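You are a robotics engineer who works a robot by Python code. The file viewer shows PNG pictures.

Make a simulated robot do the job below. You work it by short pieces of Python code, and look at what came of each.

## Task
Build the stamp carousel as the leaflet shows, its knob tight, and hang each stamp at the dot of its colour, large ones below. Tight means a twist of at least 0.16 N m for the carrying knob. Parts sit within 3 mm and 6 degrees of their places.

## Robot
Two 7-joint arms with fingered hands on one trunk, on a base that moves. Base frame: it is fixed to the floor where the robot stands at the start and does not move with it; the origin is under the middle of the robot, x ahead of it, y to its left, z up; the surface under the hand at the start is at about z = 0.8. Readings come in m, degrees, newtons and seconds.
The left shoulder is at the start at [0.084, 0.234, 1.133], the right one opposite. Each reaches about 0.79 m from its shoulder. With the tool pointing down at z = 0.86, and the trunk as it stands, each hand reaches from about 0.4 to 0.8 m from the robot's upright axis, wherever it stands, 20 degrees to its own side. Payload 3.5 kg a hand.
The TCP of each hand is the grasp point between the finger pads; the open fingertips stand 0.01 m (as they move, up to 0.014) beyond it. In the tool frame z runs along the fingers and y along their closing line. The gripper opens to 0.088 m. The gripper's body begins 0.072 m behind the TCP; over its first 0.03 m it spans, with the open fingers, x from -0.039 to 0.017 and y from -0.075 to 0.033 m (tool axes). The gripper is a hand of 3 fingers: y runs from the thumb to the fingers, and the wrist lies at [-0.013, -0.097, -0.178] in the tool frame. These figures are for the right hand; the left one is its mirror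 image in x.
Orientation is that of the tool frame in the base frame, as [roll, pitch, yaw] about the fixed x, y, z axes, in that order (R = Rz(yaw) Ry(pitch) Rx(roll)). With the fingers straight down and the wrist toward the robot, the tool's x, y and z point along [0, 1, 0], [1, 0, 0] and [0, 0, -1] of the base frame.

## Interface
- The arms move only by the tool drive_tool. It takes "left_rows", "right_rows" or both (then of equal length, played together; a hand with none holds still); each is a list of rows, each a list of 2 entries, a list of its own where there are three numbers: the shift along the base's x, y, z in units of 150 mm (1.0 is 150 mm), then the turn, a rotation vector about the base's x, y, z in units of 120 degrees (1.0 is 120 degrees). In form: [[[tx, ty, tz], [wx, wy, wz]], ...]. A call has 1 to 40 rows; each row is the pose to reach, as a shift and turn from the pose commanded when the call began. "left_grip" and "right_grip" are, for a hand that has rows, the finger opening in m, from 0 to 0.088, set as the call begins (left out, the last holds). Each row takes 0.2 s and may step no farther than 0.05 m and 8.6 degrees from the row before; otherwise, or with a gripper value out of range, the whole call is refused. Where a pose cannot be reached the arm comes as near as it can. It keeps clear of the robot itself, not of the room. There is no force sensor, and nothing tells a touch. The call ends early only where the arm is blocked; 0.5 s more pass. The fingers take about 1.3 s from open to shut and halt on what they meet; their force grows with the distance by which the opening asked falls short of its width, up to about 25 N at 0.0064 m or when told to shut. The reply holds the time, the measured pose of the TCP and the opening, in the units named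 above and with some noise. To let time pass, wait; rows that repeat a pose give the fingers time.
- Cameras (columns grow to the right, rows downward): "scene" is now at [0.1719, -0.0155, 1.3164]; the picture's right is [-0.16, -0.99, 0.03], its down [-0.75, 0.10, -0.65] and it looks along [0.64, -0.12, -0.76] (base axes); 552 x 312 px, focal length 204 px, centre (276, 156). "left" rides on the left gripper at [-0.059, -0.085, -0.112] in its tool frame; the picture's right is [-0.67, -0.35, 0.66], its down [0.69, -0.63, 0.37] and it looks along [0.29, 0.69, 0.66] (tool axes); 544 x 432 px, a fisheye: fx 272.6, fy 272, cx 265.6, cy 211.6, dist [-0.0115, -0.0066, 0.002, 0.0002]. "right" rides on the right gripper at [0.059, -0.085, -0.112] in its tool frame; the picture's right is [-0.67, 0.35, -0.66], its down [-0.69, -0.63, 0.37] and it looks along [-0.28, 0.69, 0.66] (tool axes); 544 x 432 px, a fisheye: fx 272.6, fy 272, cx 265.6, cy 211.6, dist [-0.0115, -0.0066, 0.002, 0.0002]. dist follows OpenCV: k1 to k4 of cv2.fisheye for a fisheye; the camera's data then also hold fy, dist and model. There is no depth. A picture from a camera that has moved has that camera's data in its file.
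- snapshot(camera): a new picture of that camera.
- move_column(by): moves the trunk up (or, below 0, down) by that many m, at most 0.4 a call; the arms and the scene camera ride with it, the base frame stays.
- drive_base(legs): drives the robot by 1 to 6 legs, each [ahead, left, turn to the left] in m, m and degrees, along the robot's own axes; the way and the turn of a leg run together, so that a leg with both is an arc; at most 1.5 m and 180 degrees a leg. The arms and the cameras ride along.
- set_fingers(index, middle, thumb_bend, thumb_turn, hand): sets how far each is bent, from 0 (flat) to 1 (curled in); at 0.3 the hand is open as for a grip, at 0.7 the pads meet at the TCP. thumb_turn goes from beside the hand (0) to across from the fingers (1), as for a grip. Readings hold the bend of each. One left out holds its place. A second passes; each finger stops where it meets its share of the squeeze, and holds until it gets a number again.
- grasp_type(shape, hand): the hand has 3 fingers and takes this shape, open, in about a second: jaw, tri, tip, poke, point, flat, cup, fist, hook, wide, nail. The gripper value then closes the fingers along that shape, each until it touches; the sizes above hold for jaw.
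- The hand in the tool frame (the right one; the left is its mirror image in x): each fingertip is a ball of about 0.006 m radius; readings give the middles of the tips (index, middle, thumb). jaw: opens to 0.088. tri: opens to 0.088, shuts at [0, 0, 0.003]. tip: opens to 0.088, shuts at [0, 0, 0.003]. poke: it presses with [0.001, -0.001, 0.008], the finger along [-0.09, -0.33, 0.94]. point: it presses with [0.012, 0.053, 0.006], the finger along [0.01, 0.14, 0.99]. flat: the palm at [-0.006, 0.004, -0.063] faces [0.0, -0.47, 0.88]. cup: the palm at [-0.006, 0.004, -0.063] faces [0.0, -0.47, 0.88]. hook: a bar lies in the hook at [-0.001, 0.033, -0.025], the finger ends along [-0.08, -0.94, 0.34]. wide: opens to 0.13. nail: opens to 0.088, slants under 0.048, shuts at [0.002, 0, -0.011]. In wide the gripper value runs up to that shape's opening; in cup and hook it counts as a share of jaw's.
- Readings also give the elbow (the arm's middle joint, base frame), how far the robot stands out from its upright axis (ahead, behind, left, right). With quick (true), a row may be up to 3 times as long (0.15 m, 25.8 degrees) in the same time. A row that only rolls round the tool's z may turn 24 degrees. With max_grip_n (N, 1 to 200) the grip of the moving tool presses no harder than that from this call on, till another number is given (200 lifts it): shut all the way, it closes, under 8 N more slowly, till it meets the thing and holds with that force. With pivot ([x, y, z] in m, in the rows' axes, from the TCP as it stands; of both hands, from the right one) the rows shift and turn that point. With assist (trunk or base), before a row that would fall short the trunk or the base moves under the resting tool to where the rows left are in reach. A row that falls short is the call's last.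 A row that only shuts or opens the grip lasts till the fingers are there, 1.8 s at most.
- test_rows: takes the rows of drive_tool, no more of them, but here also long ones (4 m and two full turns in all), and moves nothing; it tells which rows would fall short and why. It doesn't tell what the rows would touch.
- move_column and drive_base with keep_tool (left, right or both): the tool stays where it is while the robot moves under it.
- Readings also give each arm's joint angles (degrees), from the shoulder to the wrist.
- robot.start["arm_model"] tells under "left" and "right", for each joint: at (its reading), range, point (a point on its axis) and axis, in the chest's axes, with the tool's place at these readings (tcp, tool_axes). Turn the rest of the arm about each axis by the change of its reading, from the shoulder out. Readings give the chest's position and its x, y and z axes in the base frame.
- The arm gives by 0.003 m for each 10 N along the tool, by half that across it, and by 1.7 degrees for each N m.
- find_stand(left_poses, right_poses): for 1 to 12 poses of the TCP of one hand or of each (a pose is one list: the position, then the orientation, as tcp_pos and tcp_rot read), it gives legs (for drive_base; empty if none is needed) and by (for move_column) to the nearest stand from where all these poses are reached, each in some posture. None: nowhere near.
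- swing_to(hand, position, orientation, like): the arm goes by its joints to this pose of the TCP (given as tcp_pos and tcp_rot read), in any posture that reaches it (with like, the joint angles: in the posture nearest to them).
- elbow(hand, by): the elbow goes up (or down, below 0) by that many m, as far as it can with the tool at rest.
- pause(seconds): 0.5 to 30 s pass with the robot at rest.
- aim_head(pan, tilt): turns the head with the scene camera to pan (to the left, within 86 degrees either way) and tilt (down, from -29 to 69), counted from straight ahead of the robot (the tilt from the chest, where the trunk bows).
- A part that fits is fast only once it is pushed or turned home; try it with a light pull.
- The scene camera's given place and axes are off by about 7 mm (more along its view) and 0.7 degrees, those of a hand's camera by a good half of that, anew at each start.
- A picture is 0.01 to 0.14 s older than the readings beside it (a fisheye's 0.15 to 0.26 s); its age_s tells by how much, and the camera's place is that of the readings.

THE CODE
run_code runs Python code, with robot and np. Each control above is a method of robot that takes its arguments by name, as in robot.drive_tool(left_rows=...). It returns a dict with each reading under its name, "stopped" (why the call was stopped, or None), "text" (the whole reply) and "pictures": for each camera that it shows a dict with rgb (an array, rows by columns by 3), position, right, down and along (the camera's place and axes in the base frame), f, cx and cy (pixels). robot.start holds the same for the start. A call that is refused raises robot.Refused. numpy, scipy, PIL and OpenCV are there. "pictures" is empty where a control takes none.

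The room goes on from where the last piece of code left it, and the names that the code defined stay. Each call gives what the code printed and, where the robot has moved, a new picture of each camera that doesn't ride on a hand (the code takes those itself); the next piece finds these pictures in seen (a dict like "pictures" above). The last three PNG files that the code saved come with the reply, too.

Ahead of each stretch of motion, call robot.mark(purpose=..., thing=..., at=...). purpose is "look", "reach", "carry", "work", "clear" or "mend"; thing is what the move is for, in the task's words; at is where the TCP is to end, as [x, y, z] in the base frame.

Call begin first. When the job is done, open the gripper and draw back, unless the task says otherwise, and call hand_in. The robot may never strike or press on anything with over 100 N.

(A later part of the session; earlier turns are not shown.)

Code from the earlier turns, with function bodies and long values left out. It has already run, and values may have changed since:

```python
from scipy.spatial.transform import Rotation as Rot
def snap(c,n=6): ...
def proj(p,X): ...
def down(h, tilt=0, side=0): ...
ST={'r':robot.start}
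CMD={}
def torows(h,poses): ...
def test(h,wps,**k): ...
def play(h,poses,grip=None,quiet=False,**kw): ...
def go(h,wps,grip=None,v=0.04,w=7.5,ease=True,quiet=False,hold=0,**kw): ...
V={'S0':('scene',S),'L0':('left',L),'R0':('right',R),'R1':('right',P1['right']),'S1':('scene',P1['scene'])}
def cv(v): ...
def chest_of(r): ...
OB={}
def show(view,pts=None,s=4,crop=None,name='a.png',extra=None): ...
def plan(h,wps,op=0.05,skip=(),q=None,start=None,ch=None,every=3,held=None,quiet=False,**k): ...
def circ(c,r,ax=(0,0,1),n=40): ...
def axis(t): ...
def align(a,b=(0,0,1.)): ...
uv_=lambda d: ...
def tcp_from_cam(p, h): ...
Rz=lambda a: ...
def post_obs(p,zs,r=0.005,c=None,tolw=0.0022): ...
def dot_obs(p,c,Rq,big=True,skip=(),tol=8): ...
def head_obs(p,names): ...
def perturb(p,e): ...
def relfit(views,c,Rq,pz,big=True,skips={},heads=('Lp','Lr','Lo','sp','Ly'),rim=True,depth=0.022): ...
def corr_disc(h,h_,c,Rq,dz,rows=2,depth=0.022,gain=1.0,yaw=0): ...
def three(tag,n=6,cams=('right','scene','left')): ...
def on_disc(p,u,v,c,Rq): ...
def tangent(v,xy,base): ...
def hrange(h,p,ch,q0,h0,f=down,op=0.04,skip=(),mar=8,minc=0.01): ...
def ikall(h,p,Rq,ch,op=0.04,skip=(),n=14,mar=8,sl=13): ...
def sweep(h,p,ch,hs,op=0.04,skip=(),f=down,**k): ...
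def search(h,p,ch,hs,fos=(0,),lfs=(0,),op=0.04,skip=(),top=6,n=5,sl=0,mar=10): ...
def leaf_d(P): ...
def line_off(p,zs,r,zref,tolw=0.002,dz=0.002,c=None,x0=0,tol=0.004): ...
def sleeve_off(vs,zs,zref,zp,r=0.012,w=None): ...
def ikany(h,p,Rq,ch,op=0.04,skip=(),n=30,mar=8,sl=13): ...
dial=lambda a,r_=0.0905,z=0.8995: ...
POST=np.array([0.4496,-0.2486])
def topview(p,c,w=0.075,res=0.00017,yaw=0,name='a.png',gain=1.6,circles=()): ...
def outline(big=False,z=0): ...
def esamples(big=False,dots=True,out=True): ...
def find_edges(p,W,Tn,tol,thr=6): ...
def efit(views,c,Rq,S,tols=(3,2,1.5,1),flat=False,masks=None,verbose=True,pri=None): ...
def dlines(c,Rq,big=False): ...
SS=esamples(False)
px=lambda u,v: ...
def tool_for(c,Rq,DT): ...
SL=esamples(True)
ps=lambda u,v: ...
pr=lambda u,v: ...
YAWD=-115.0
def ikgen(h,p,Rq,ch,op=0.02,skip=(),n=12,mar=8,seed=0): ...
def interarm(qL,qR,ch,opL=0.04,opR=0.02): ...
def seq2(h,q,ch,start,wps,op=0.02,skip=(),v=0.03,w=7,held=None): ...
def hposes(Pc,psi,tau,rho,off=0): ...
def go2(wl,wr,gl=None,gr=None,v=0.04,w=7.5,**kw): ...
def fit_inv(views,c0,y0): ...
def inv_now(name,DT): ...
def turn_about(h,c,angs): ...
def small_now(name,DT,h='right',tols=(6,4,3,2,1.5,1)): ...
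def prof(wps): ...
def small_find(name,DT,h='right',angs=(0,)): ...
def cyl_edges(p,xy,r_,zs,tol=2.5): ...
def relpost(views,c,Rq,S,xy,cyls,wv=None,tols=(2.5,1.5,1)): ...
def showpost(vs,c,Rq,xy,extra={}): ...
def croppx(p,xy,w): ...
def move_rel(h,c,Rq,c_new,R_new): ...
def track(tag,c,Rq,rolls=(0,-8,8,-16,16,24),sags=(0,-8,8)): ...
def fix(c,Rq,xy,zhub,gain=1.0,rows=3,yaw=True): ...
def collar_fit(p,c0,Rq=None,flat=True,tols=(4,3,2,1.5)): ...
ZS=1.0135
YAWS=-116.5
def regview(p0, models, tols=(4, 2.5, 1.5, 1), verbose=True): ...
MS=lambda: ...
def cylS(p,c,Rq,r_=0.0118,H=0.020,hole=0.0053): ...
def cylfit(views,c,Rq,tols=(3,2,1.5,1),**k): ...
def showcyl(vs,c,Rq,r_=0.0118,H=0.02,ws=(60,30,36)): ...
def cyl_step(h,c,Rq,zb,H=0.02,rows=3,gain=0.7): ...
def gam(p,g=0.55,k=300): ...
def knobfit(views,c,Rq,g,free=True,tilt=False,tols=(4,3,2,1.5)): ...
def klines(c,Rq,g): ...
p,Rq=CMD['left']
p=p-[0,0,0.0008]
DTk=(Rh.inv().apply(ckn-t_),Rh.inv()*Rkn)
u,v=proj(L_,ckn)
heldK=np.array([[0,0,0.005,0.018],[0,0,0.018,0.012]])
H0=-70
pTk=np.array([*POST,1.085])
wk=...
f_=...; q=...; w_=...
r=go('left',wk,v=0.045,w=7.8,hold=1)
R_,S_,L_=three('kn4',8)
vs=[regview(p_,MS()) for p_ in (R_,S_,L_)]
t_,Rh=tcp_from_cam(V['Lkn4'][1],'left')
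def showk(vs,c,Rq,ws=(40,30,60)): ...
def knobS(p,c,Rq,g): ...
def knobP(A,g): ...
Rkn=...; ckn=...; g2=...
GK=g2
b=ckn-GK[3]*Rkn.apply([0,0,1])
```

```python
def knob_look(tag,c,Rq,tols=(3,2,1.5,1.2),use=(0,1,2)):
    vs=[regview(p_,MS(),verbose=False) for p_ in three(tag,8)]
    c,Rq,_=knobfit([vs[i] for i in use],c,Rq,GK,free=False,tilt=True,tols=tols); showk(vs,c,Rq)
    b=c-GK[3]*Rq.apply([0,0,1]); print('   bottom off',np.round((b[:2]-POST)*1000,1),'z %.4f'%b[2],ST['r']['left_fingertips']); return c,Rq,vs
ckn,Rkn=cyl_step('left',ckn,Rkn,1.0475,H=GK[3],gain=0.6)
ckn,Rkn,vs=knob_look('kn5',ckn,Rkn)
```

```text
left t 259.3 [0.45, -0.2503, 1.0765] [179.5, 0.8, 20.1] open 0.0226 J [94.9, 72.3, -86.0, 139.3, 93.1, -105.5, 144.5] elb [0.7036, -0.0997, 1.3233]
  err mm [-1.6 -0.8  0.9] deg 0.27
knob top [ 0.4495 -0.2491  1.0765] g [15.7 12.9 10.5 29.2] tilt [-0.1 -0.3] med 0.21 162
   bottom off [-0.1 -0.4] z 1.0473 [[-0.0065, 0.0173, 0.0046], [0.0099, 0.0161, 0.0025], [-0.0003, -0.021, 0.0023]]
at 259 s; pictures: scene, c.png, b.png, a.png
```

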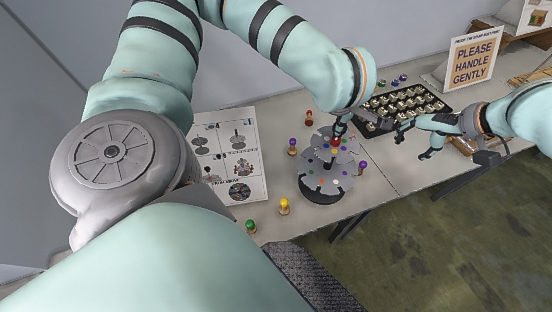

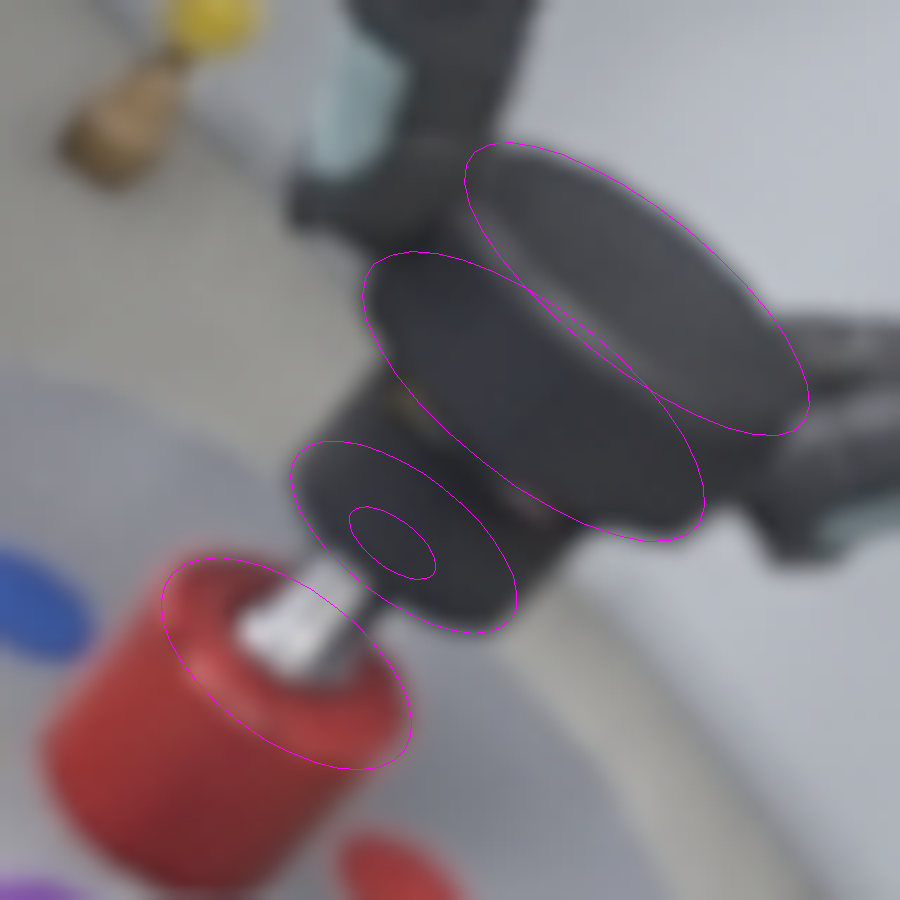

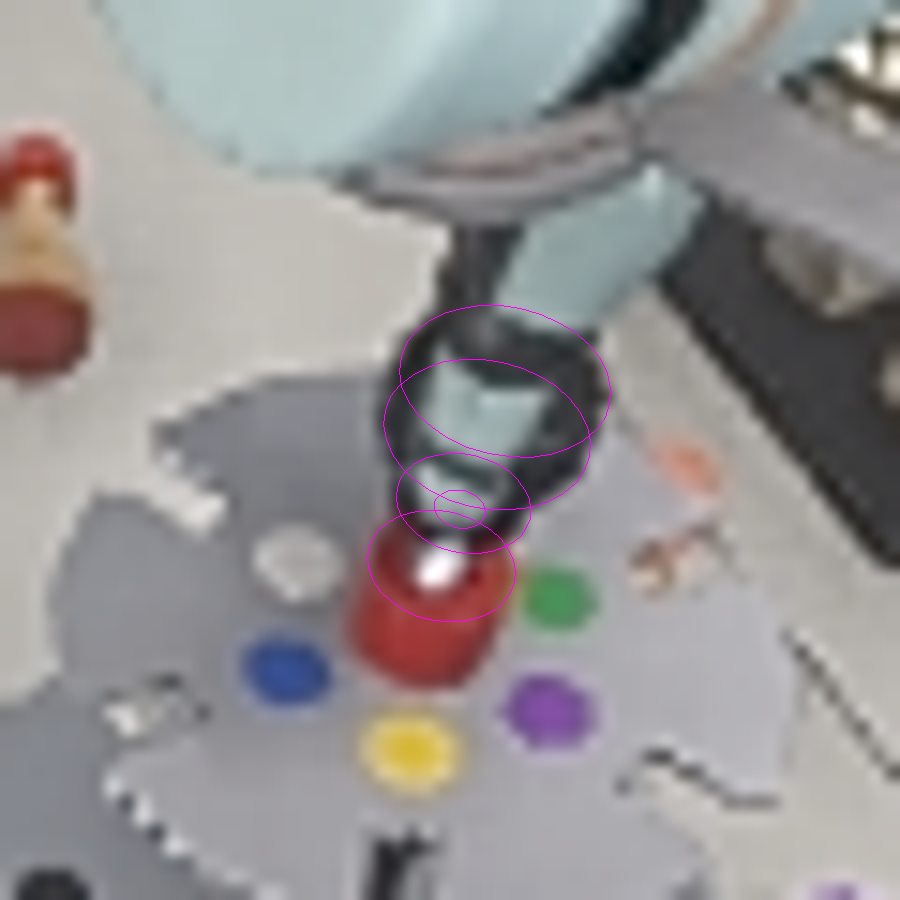

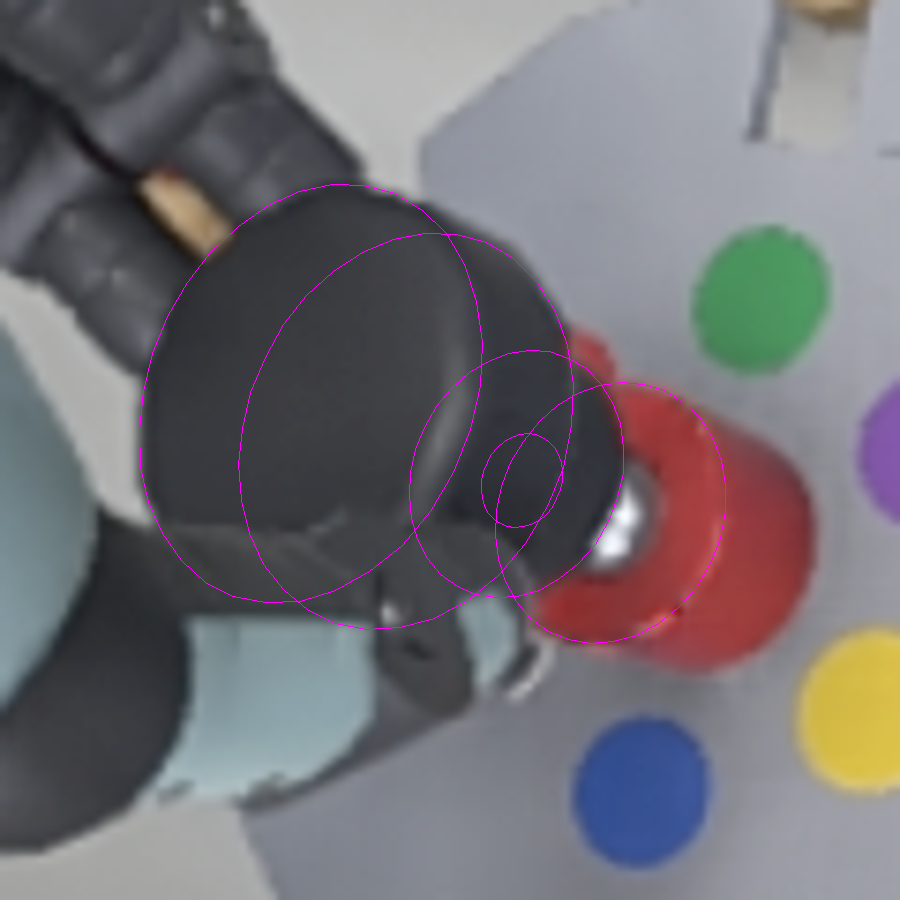

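```python
ckn,Rkn=cyl_step('left',ckn,Rkn,1.041,H=GK[3],gain=0.5)
ckn,Rkn,vs=knob_look('kn6',ckn+[0,0,0.001],Rkn,tols=(4,3,2,1.5,1.2))
```

```text
left t 260.6 [0.4501, -0.2494, 1.0682] [179.5, 0.8, 20.1] open 0.0224 J [94.2, 71.8, -86.4, 139.4, 91.9, -105.5, 145.2] elb [0.7022, -0.1019, 1.3179]
  err mm [-1.7 -0.4 -1.1] deg 0.17
knob top [ 0.4495 -0.2484  1.0707] g [15.7 12.9 10.5 29.2] tilt [ 0.1 -0.6] med 0.17 159
   bottom off [-0.1  0.5] z 1.0415 [[-0.0065, 0.0173, 0.0046], [0.0099, 0.0161, 0.0025], [-0.0003, -0.021, 0.0023]]
at 261 s; pictures: scene, c.png, b.png, a.png
```

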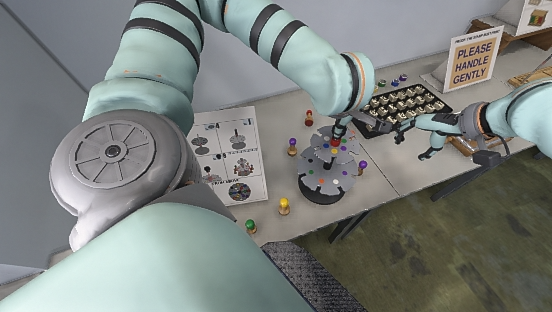

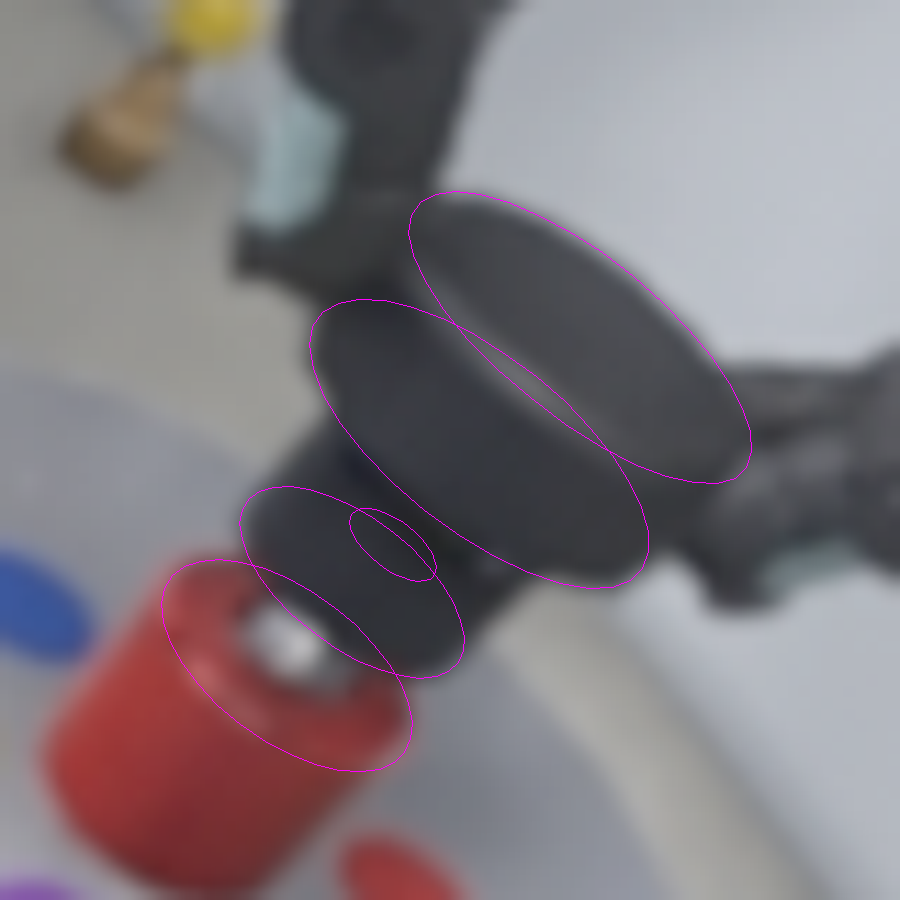

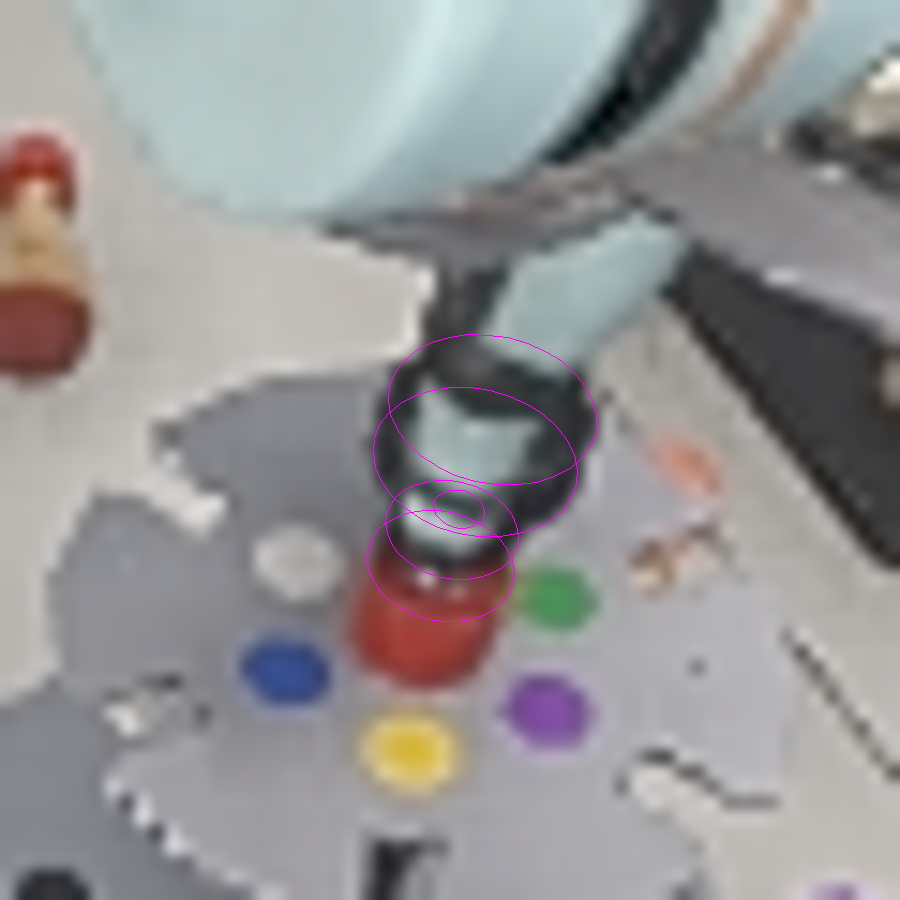

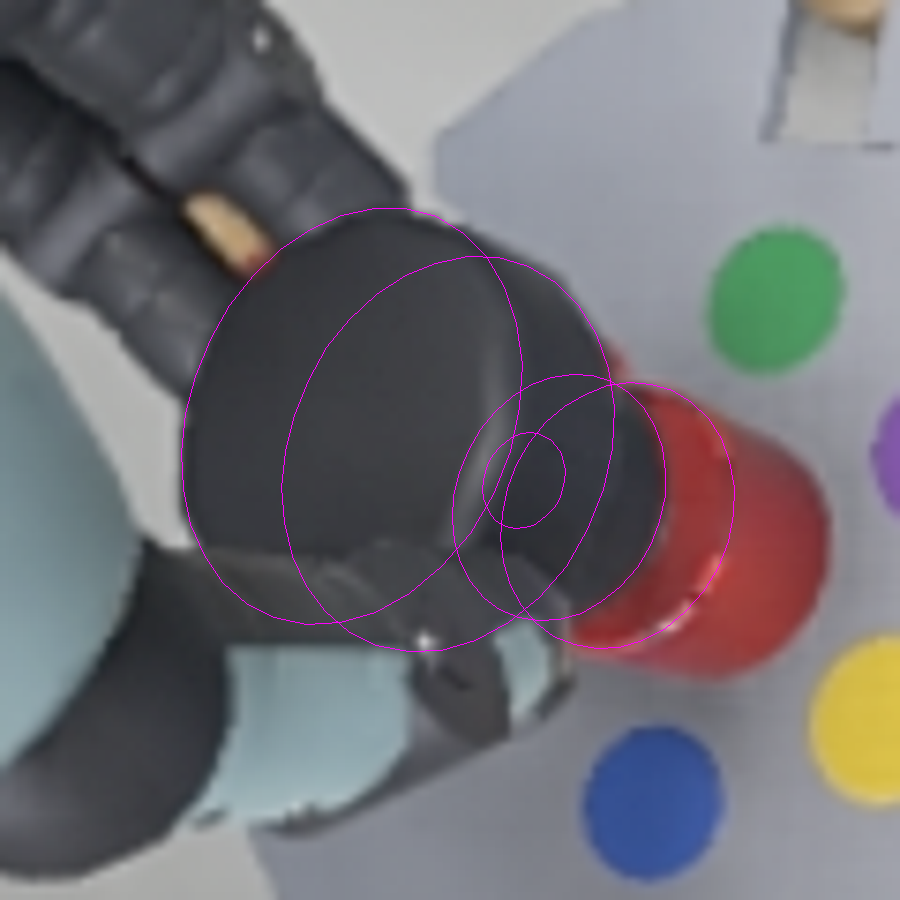

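```python
ckn,Rkn=cyl_step('left',ckn,Rkn,1.0385,H=GK[3],gain=0.5,rows=2)
ckn,Rkn,vs=knob_look('kn7',ckn+[0,0,0.001],Rkn,tols=(3,2,1.5,1.2))
```

```text
left t 261.3 [0.451, -0.2496, 1.0668] [179.4, 0.8, 20.1] open 0.0222 J [93.9, 71.8, -86.5, 139.3, 91.5, -105.4, 145.2] elb [0.6988, -0.0997, 1.3188]
  err mm [-0.9 -0.2  0.5] deg 0.17
knob top [ 0.4492 -0.2486  1.0697] g [15.7 12.9 10.5 29.2] tilt [-0.5 -0.2] med 0.21 155
   bottom off [-0.2  0.1] z 1.0405 [[-0.0065, 0.0173, 0.0046], [0.0099, 0.0161, 0.0025], [-0.0003, -0.021, 0.0023]]
at 261 s; pictures: scene, c.png, b.png, a.png
```

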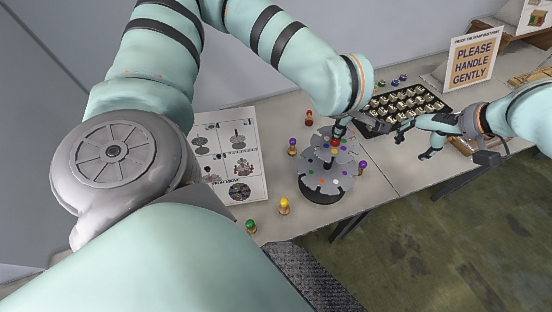

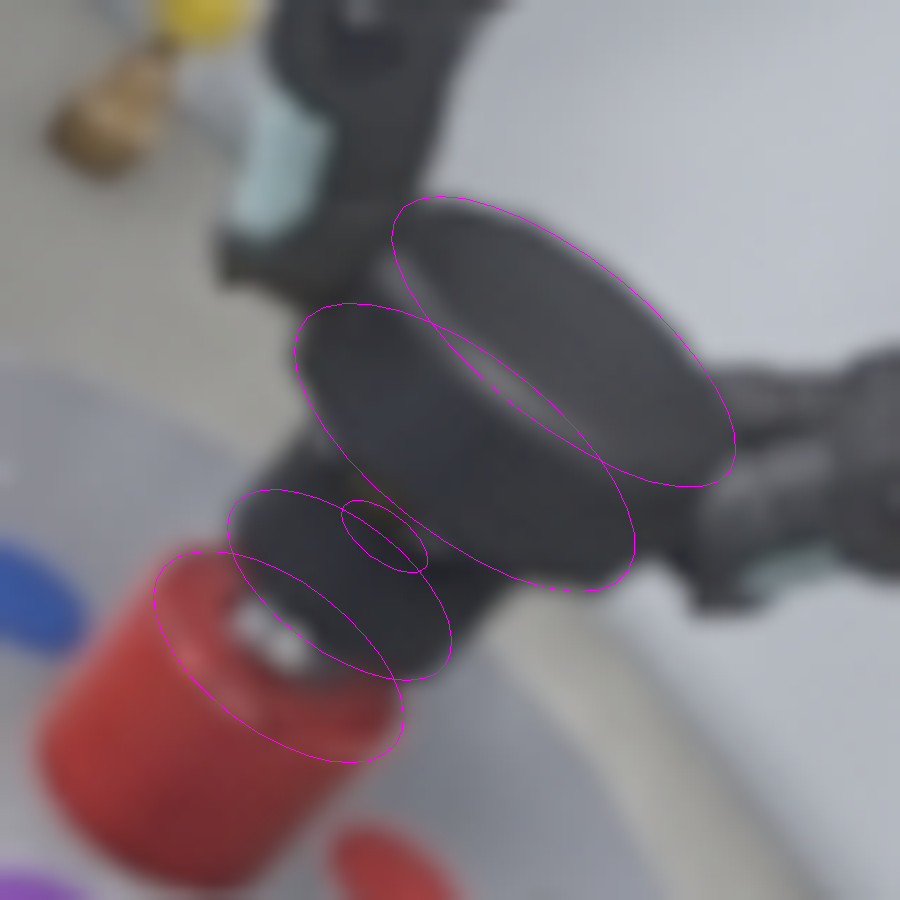

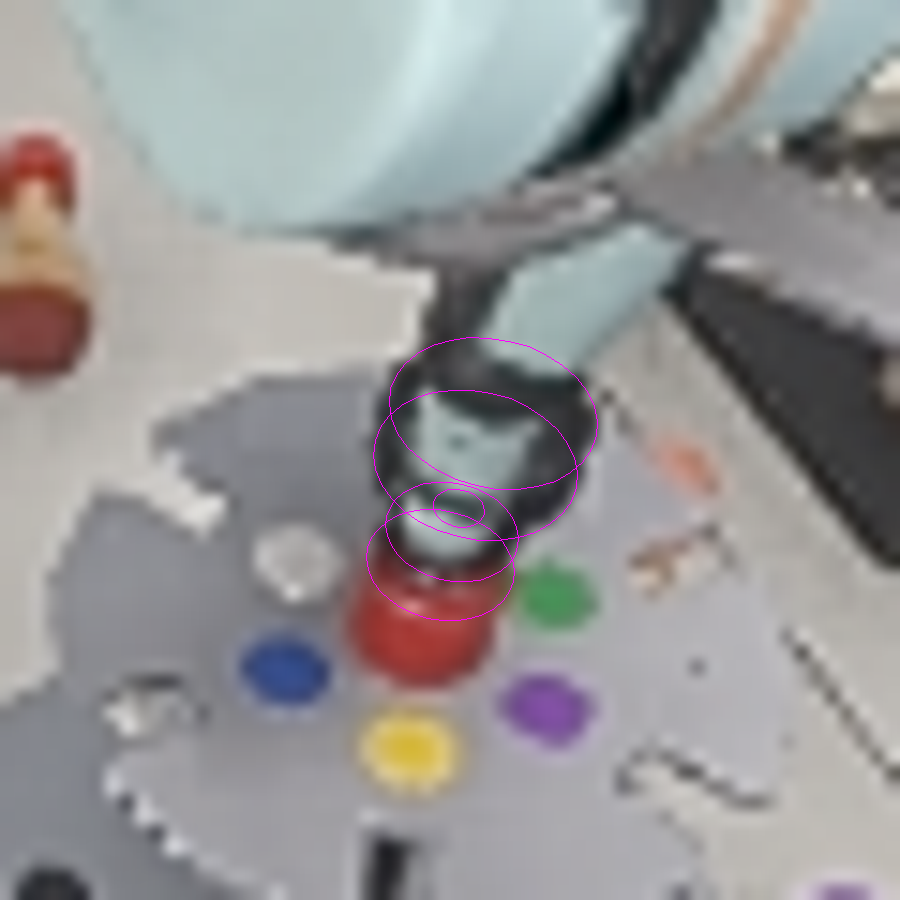

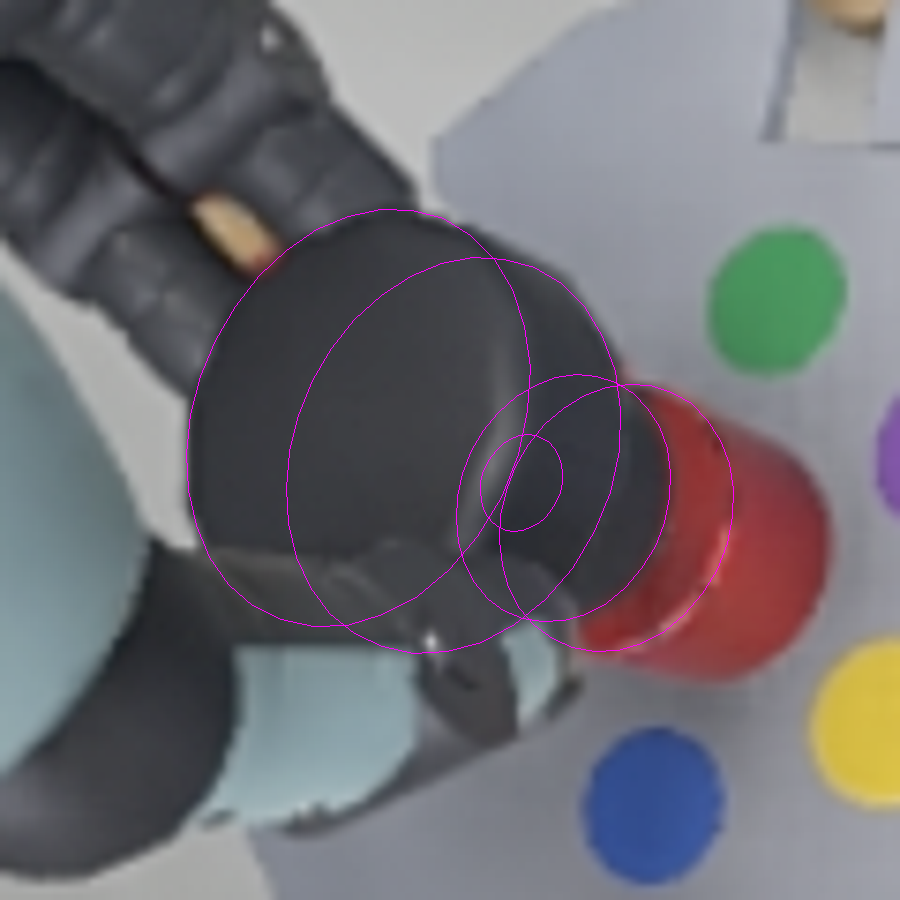

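```python
t_,Rh=tcp_from_cam(V['Lkn7'][1],'left'); shL=vs[2]['position']-cv('Lkn7')['position']; kt=Rh.inv().apply(ckn-(t_+shL)); print(kt,shL)
p,Rq=CMD['left']; AX=p+Rq.apply(kt); print(AX)
AXY=0.5*(AX[:2]+np.array([0.4500,-0.2484]))
def turn_rows(h,ang,dz,step=7.5,axy=None,Rend=None):
    p,Rq=CMD[h]; n=int(np.ceil(abs(ang)/step+1)); w=np.ones(n); w[0]=w[-1]=0.5; s=np.cumsum(w)/w.sum()
    a0=p+Rq.apply(kt); a1=np.array([*(AXY if axy is None else axy),a0[2]+dz]); out=[]
    for t in s:
        R2=Rz(ang*t)*Rq; out.append((a0+(a1-a0)*t-R2.apply(kt),R2))
    return out
robot.mark(purpose='work',thing='knob',at=[float(POST[0]),float(POST[1]),1.06])
r=play('left',turn_rows('left',-45,-0.0003,step=6.5))
ckn,Rkn,vs=knob_look('kn8',ckn,Rkn,tols=(3,2,1.5,1.2))
def carousel(tag):
    S_=cv('S'+tag); R_=cv('R'+tag)
    a=efit([S_,R_],np.array([*POST,ZS+0.002]),Rz(YAWS),SS,flat=False); b=efit([S_,R_],np.array([*POST,0.902]),Rz(YAWD),SL,flat=False); return a,b
carousel('kn7'); carousel('kn8');
```

```text
[-0.0017 -0.0021 -0.0054] [-0.0009 -0.     -0.0026]
[ 0.4496 -0.2478  1.0717]
left t 263.3 [0.449, -0.2492, 1.0675] [179.3, 1.0, -24.7] open 0.0226 J [80.7, 86.0, -76.5, 137.2, 79.9, -62.0, 74.1] elb [0.7545, -0.035, 1.2997]
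  err mm [-1.3  1.6  1.5] deg 0.32
knob top [ 0.449  -0.2487  1.0694] g [15.7 12.9 10.5 29.2] tilt [-1.4 -0.4] med 0.16 154
   bottom off [0.1 0.1] z 1.0403 [[-0.0066, 0.0165, 0.0048], [0.0099, 0.0161, 0.0025], [-0.0013, -0.0217, 0.0027]]
efit [ 0.4484 -0.2485  1.0164] normal [-0.   0.2] yaw -116.8 n 539 inl 370 med 0.31
efit [ 0.4492 -0.2484  0.9038] normal [ 0.1 -0.2] yaw -114.9 n 665 inl 452 med 0.31
efit [ 0.4484 -0.2482  1.0168] normal [-0.  0.] yaw -116.6 n 540 inl 396 med 0.27
efit [ 0.449  -0.2482  0.904 ] normal [0.5 0.2] yaw -115.1 n 677 inl 461 med 0.36
at 263 s; pictures: scene, c.png, b.png, a.png
```

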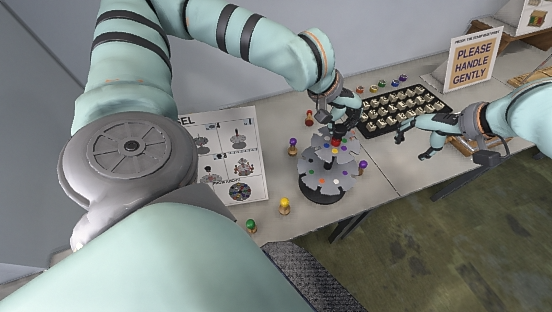

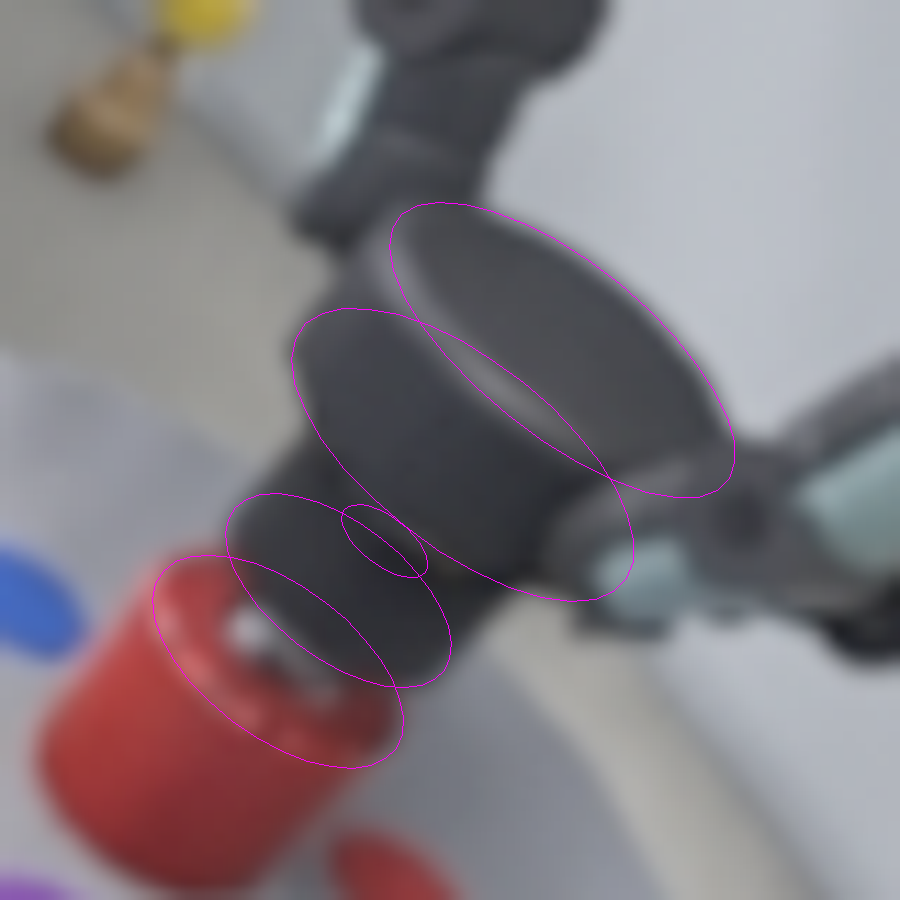

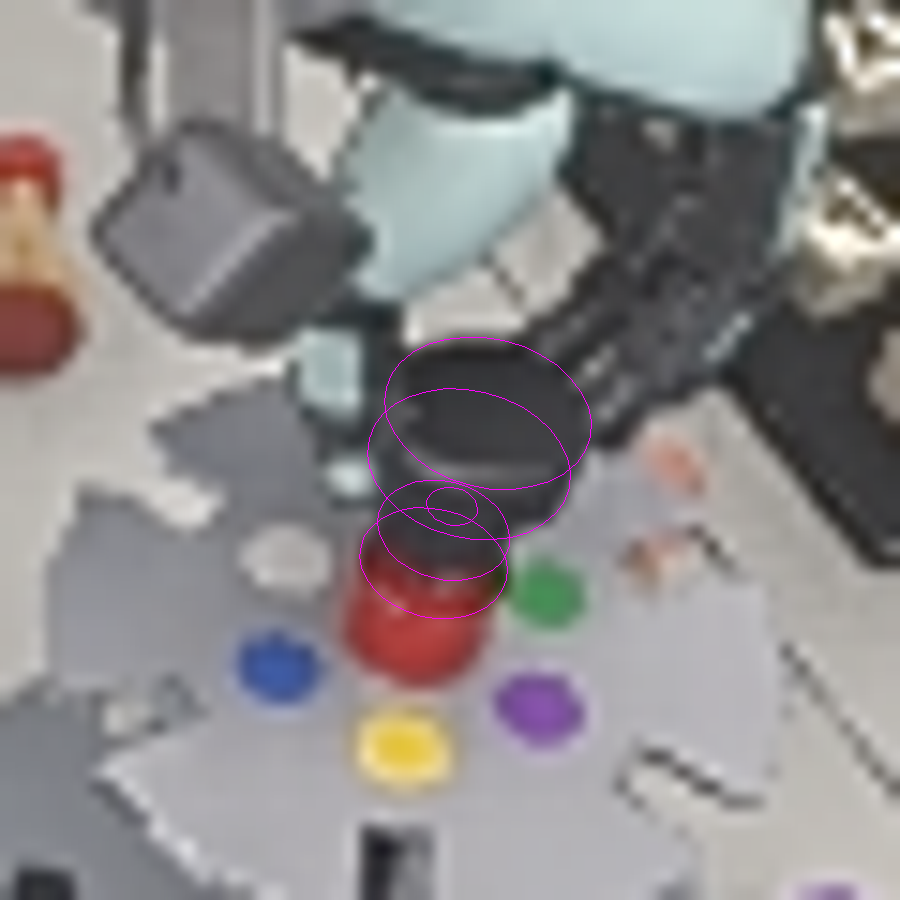

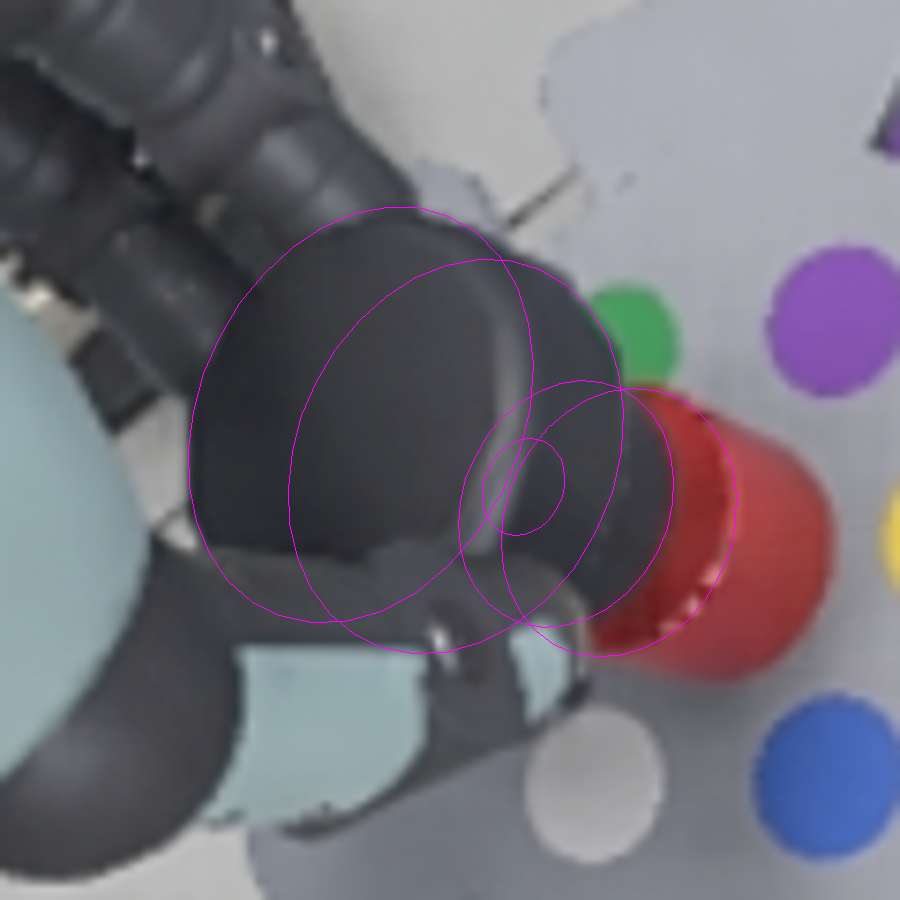

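```python
rows=turn_rows('left',-110,-0.0008,step=8)
print(robot.test_rows(left_rows=torows('left',rows))['text'][:200])
r=play('left',rows)
ckn,Rkn,vs=knob_look('kn9',ckn,Rkn,tols=(3,2,1.5,1.2)); carousel('kn9');
print(r['left joints allow a turn about the tool\'s z of'] if 'left joints allow a turn about the tool\'s z of' in r else '')
```

```text
every row is in reach
left fingertips at the last pose, as now bent (base frame): [[0.439, -0.232, 1.062], [0.429, -0.242, 1.062], [0.462, -0.262, 1.063]]
left t 266.7 [0.4484, -0.2476, 1.0664] [179.4, 0.7, -134.9] open 0.023 J [80.1, 66.4, -71.2, 98.3, 163.9, -103.7, -56.1] elb [0.7029, -0.1133, 1.2627]
  err mm [1.3 0.1 1.2] deg 0.25
knob top [ 0.4503 -0.2484  1.0687] g [15.7 12.9 10.5 29.2] tilt [-0.4  0.3] med 0.20 143
   bottom off [0.9 0. ] z 1.0395 [[-0.0048, 0.0161, 0.0029], [0.0099, 0.0161, 0.0025], [-0.0013, -0.0217, 0.0027]]
efit [ 0.4485 -0.2482  1.017 ] normal [0.  0.1] yaw -116.7 n 538 inl 399 med 0.26
efit [ 0.4493 -0.2481  0.9041] normal [0.5 0.2] yaw -115.0 n 643 inl 449 med 0.32
[0.0, -180.0]
at 267 s; pictures: scene, c.png, b.png, a.png
```

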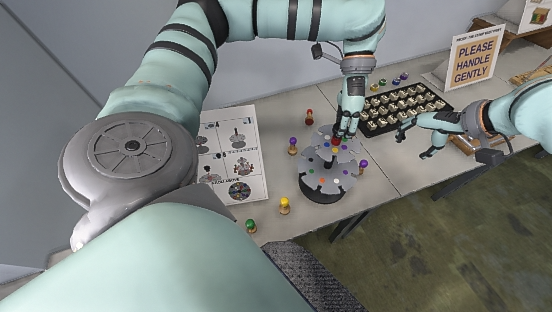

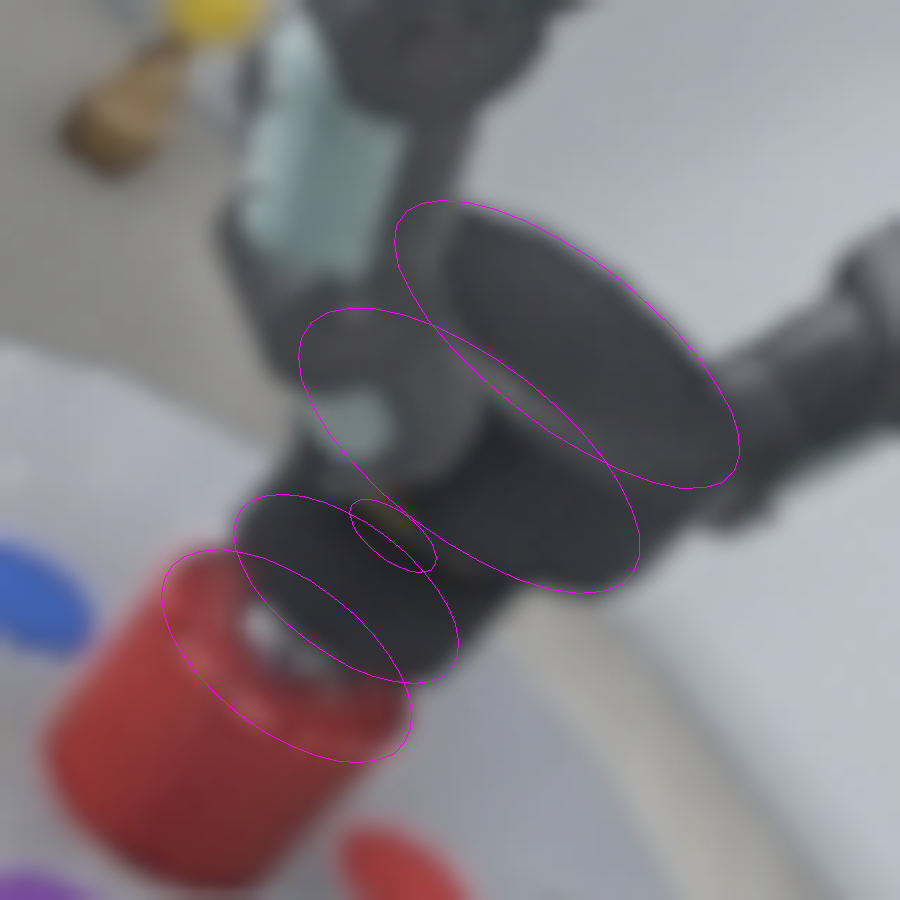

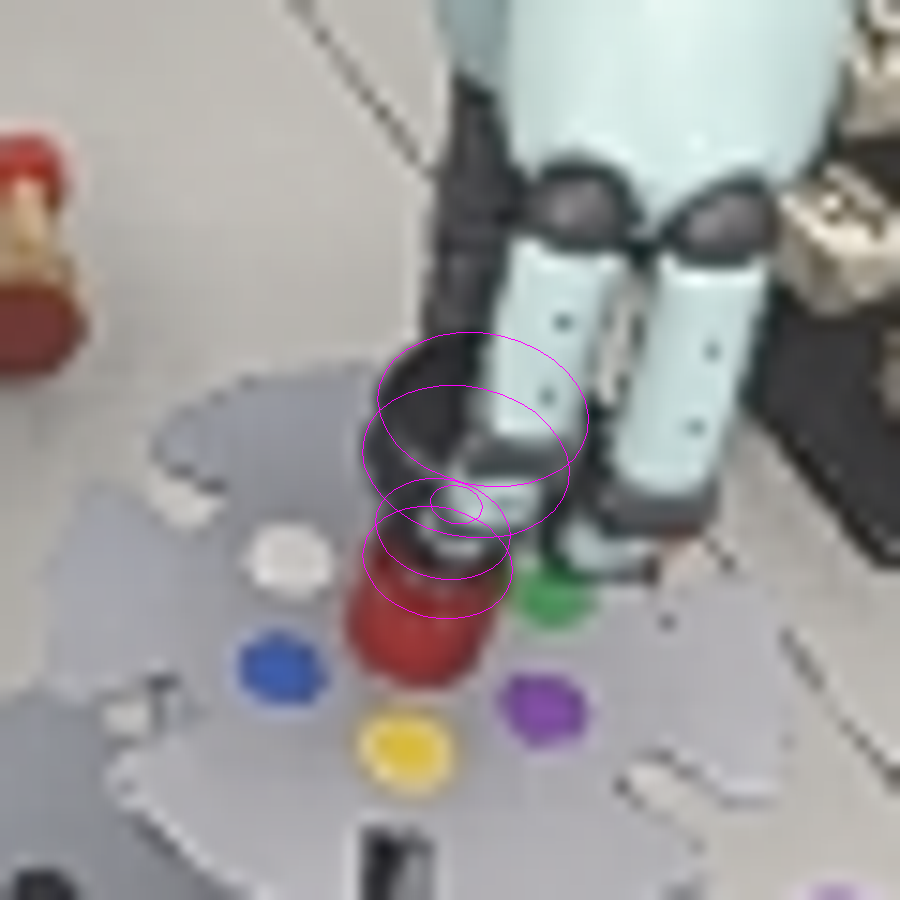

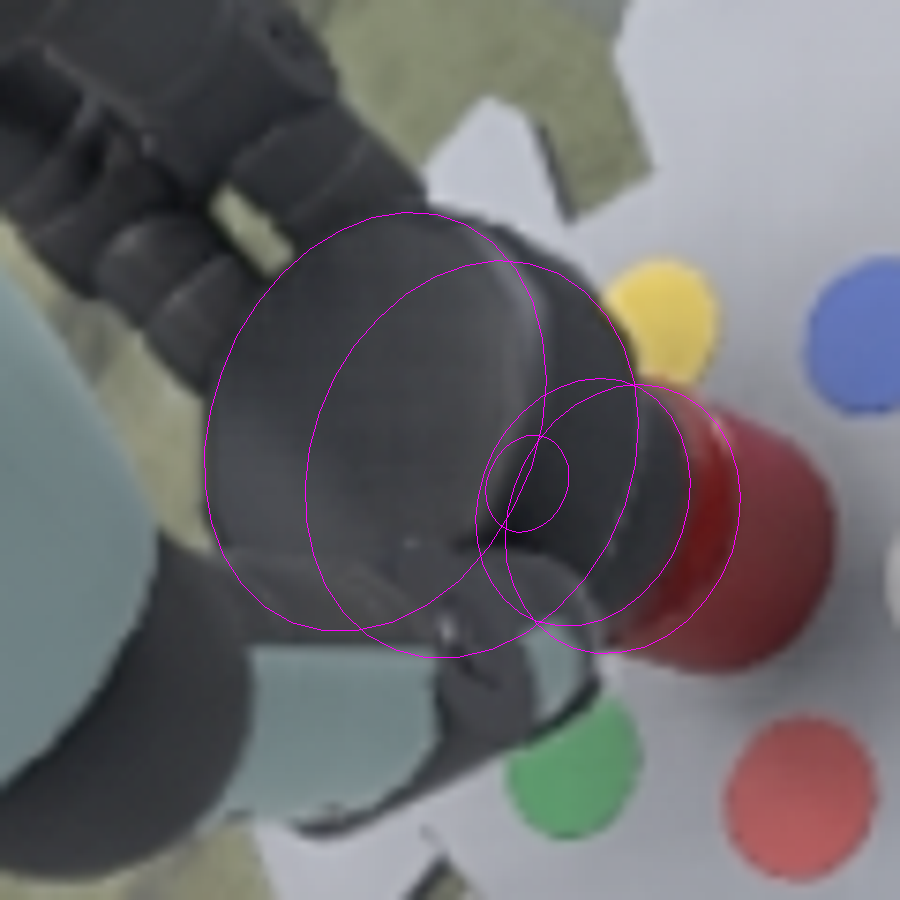

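```python
kt=np.array([0.0005,-0.0013,0.0]); AXY=np.array([0.4501,-0.2484]); HA,HB=-58,-226
def kpose(hd,z): Rq=down(hd); return np.array([*AXY,z])-Rq.apply(kt),Rq
def ease_s(n):
    w=np.ones(n); w[0]=w[-1]=0.5; return np.cumsum(w)/w.sum()
def stroke(zb,feed,h_from,h_to=HB,force=12,back=True):
    z=zb+0.0275
    if back:
        p0,R0=CMD['left']
        play('left',[kpose(h_from,z)],grip=0.05,quiet=True)
        p0,R0=CMD['left']; n=int(np.ceil(abs(HA-h_from)/14+1))
        play('left',[(p0,R0*Rot.from_euler('z',-(HA-h_from)*t,degrees=True)) for t in ease_s(n)]+[kpose(HA,z)],quiet=True)
        play('left',[kpose(HA,z)],grip=0.0,max_grip_n=force,quiet=True); print('  gripped',ST['r']['left_opening'],ST['r']['left_fingertips'],np.round(ST['r']['left_joint angles']))
    n=int(np.ceil(abs(h_to-HA)/8.3+1))
    return play('left',[kpose(HA+(h_to-HA)*t,z-0.0004-feed*t) for t in ease_s(n)])
print(test('left',[kpose(h,1.067) for h in (-200,-150,-100,HA)])['text'][:50])
r=stroke(1.0395,0.001,-225)
ckn,Rkn,vs=knob_look('kn10',ckn-[0,0,0.001],Rkn,tols=(3,2,1.5,1.2)); carousel('kn10');
```

```text
every row is in reach
left fingertips at the last pose, as now bent (base frame): [[0.453, -0.266, 1.064], [0.466, -0.258, 1.064], [0.437, -0.231, 1.065]]
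every row is in reach
left fingertips at the last 
  gripped 0.0244 [[-0.0046, 0.0181, 0.0033], [0.009, 0.0179, 0.0025], [-0.0001, -0.0206, 0.0031]] [  99.   66.  -91.  136.  100. -113.  161.]
left t 277.3 [0.4505, -0.2455, 1.0666] [-179.9, -0.2, -136.0] open 0.0233 J [79.9, 66.9, -71.6, 98.9, 163.0, -102.8, -58.1] elb [0.704, -0.113, 1.264]
  err mm [0.9 1.6 1. ] deg 0.22
knob top [ 0.4497 -0.2489  1.0681] g [15.7 12.9 10.5 29.2] tilt [-1.4 -0.8] med 0.23 147
   bottom off [0.8 0.1] z 1.0390 [[-0.0056, 0.0167, 0.0044], [0.009, 0.0179, 0.0025], [-0.0001, -0.0206, 0.0031]]
efit [ 0.4489 -0.2485  1.0163] normal [-0.3 -0.1] yaw -116.4 n 544 inl 405 med 0.25
efit [ 0.4491 -0.2487  0.9038] normal [0.5 0. ] yaw -115.1 n 662 inl 441 med 0.34
at 277 s; pictures: scene, c.png, b.png, a.png
```

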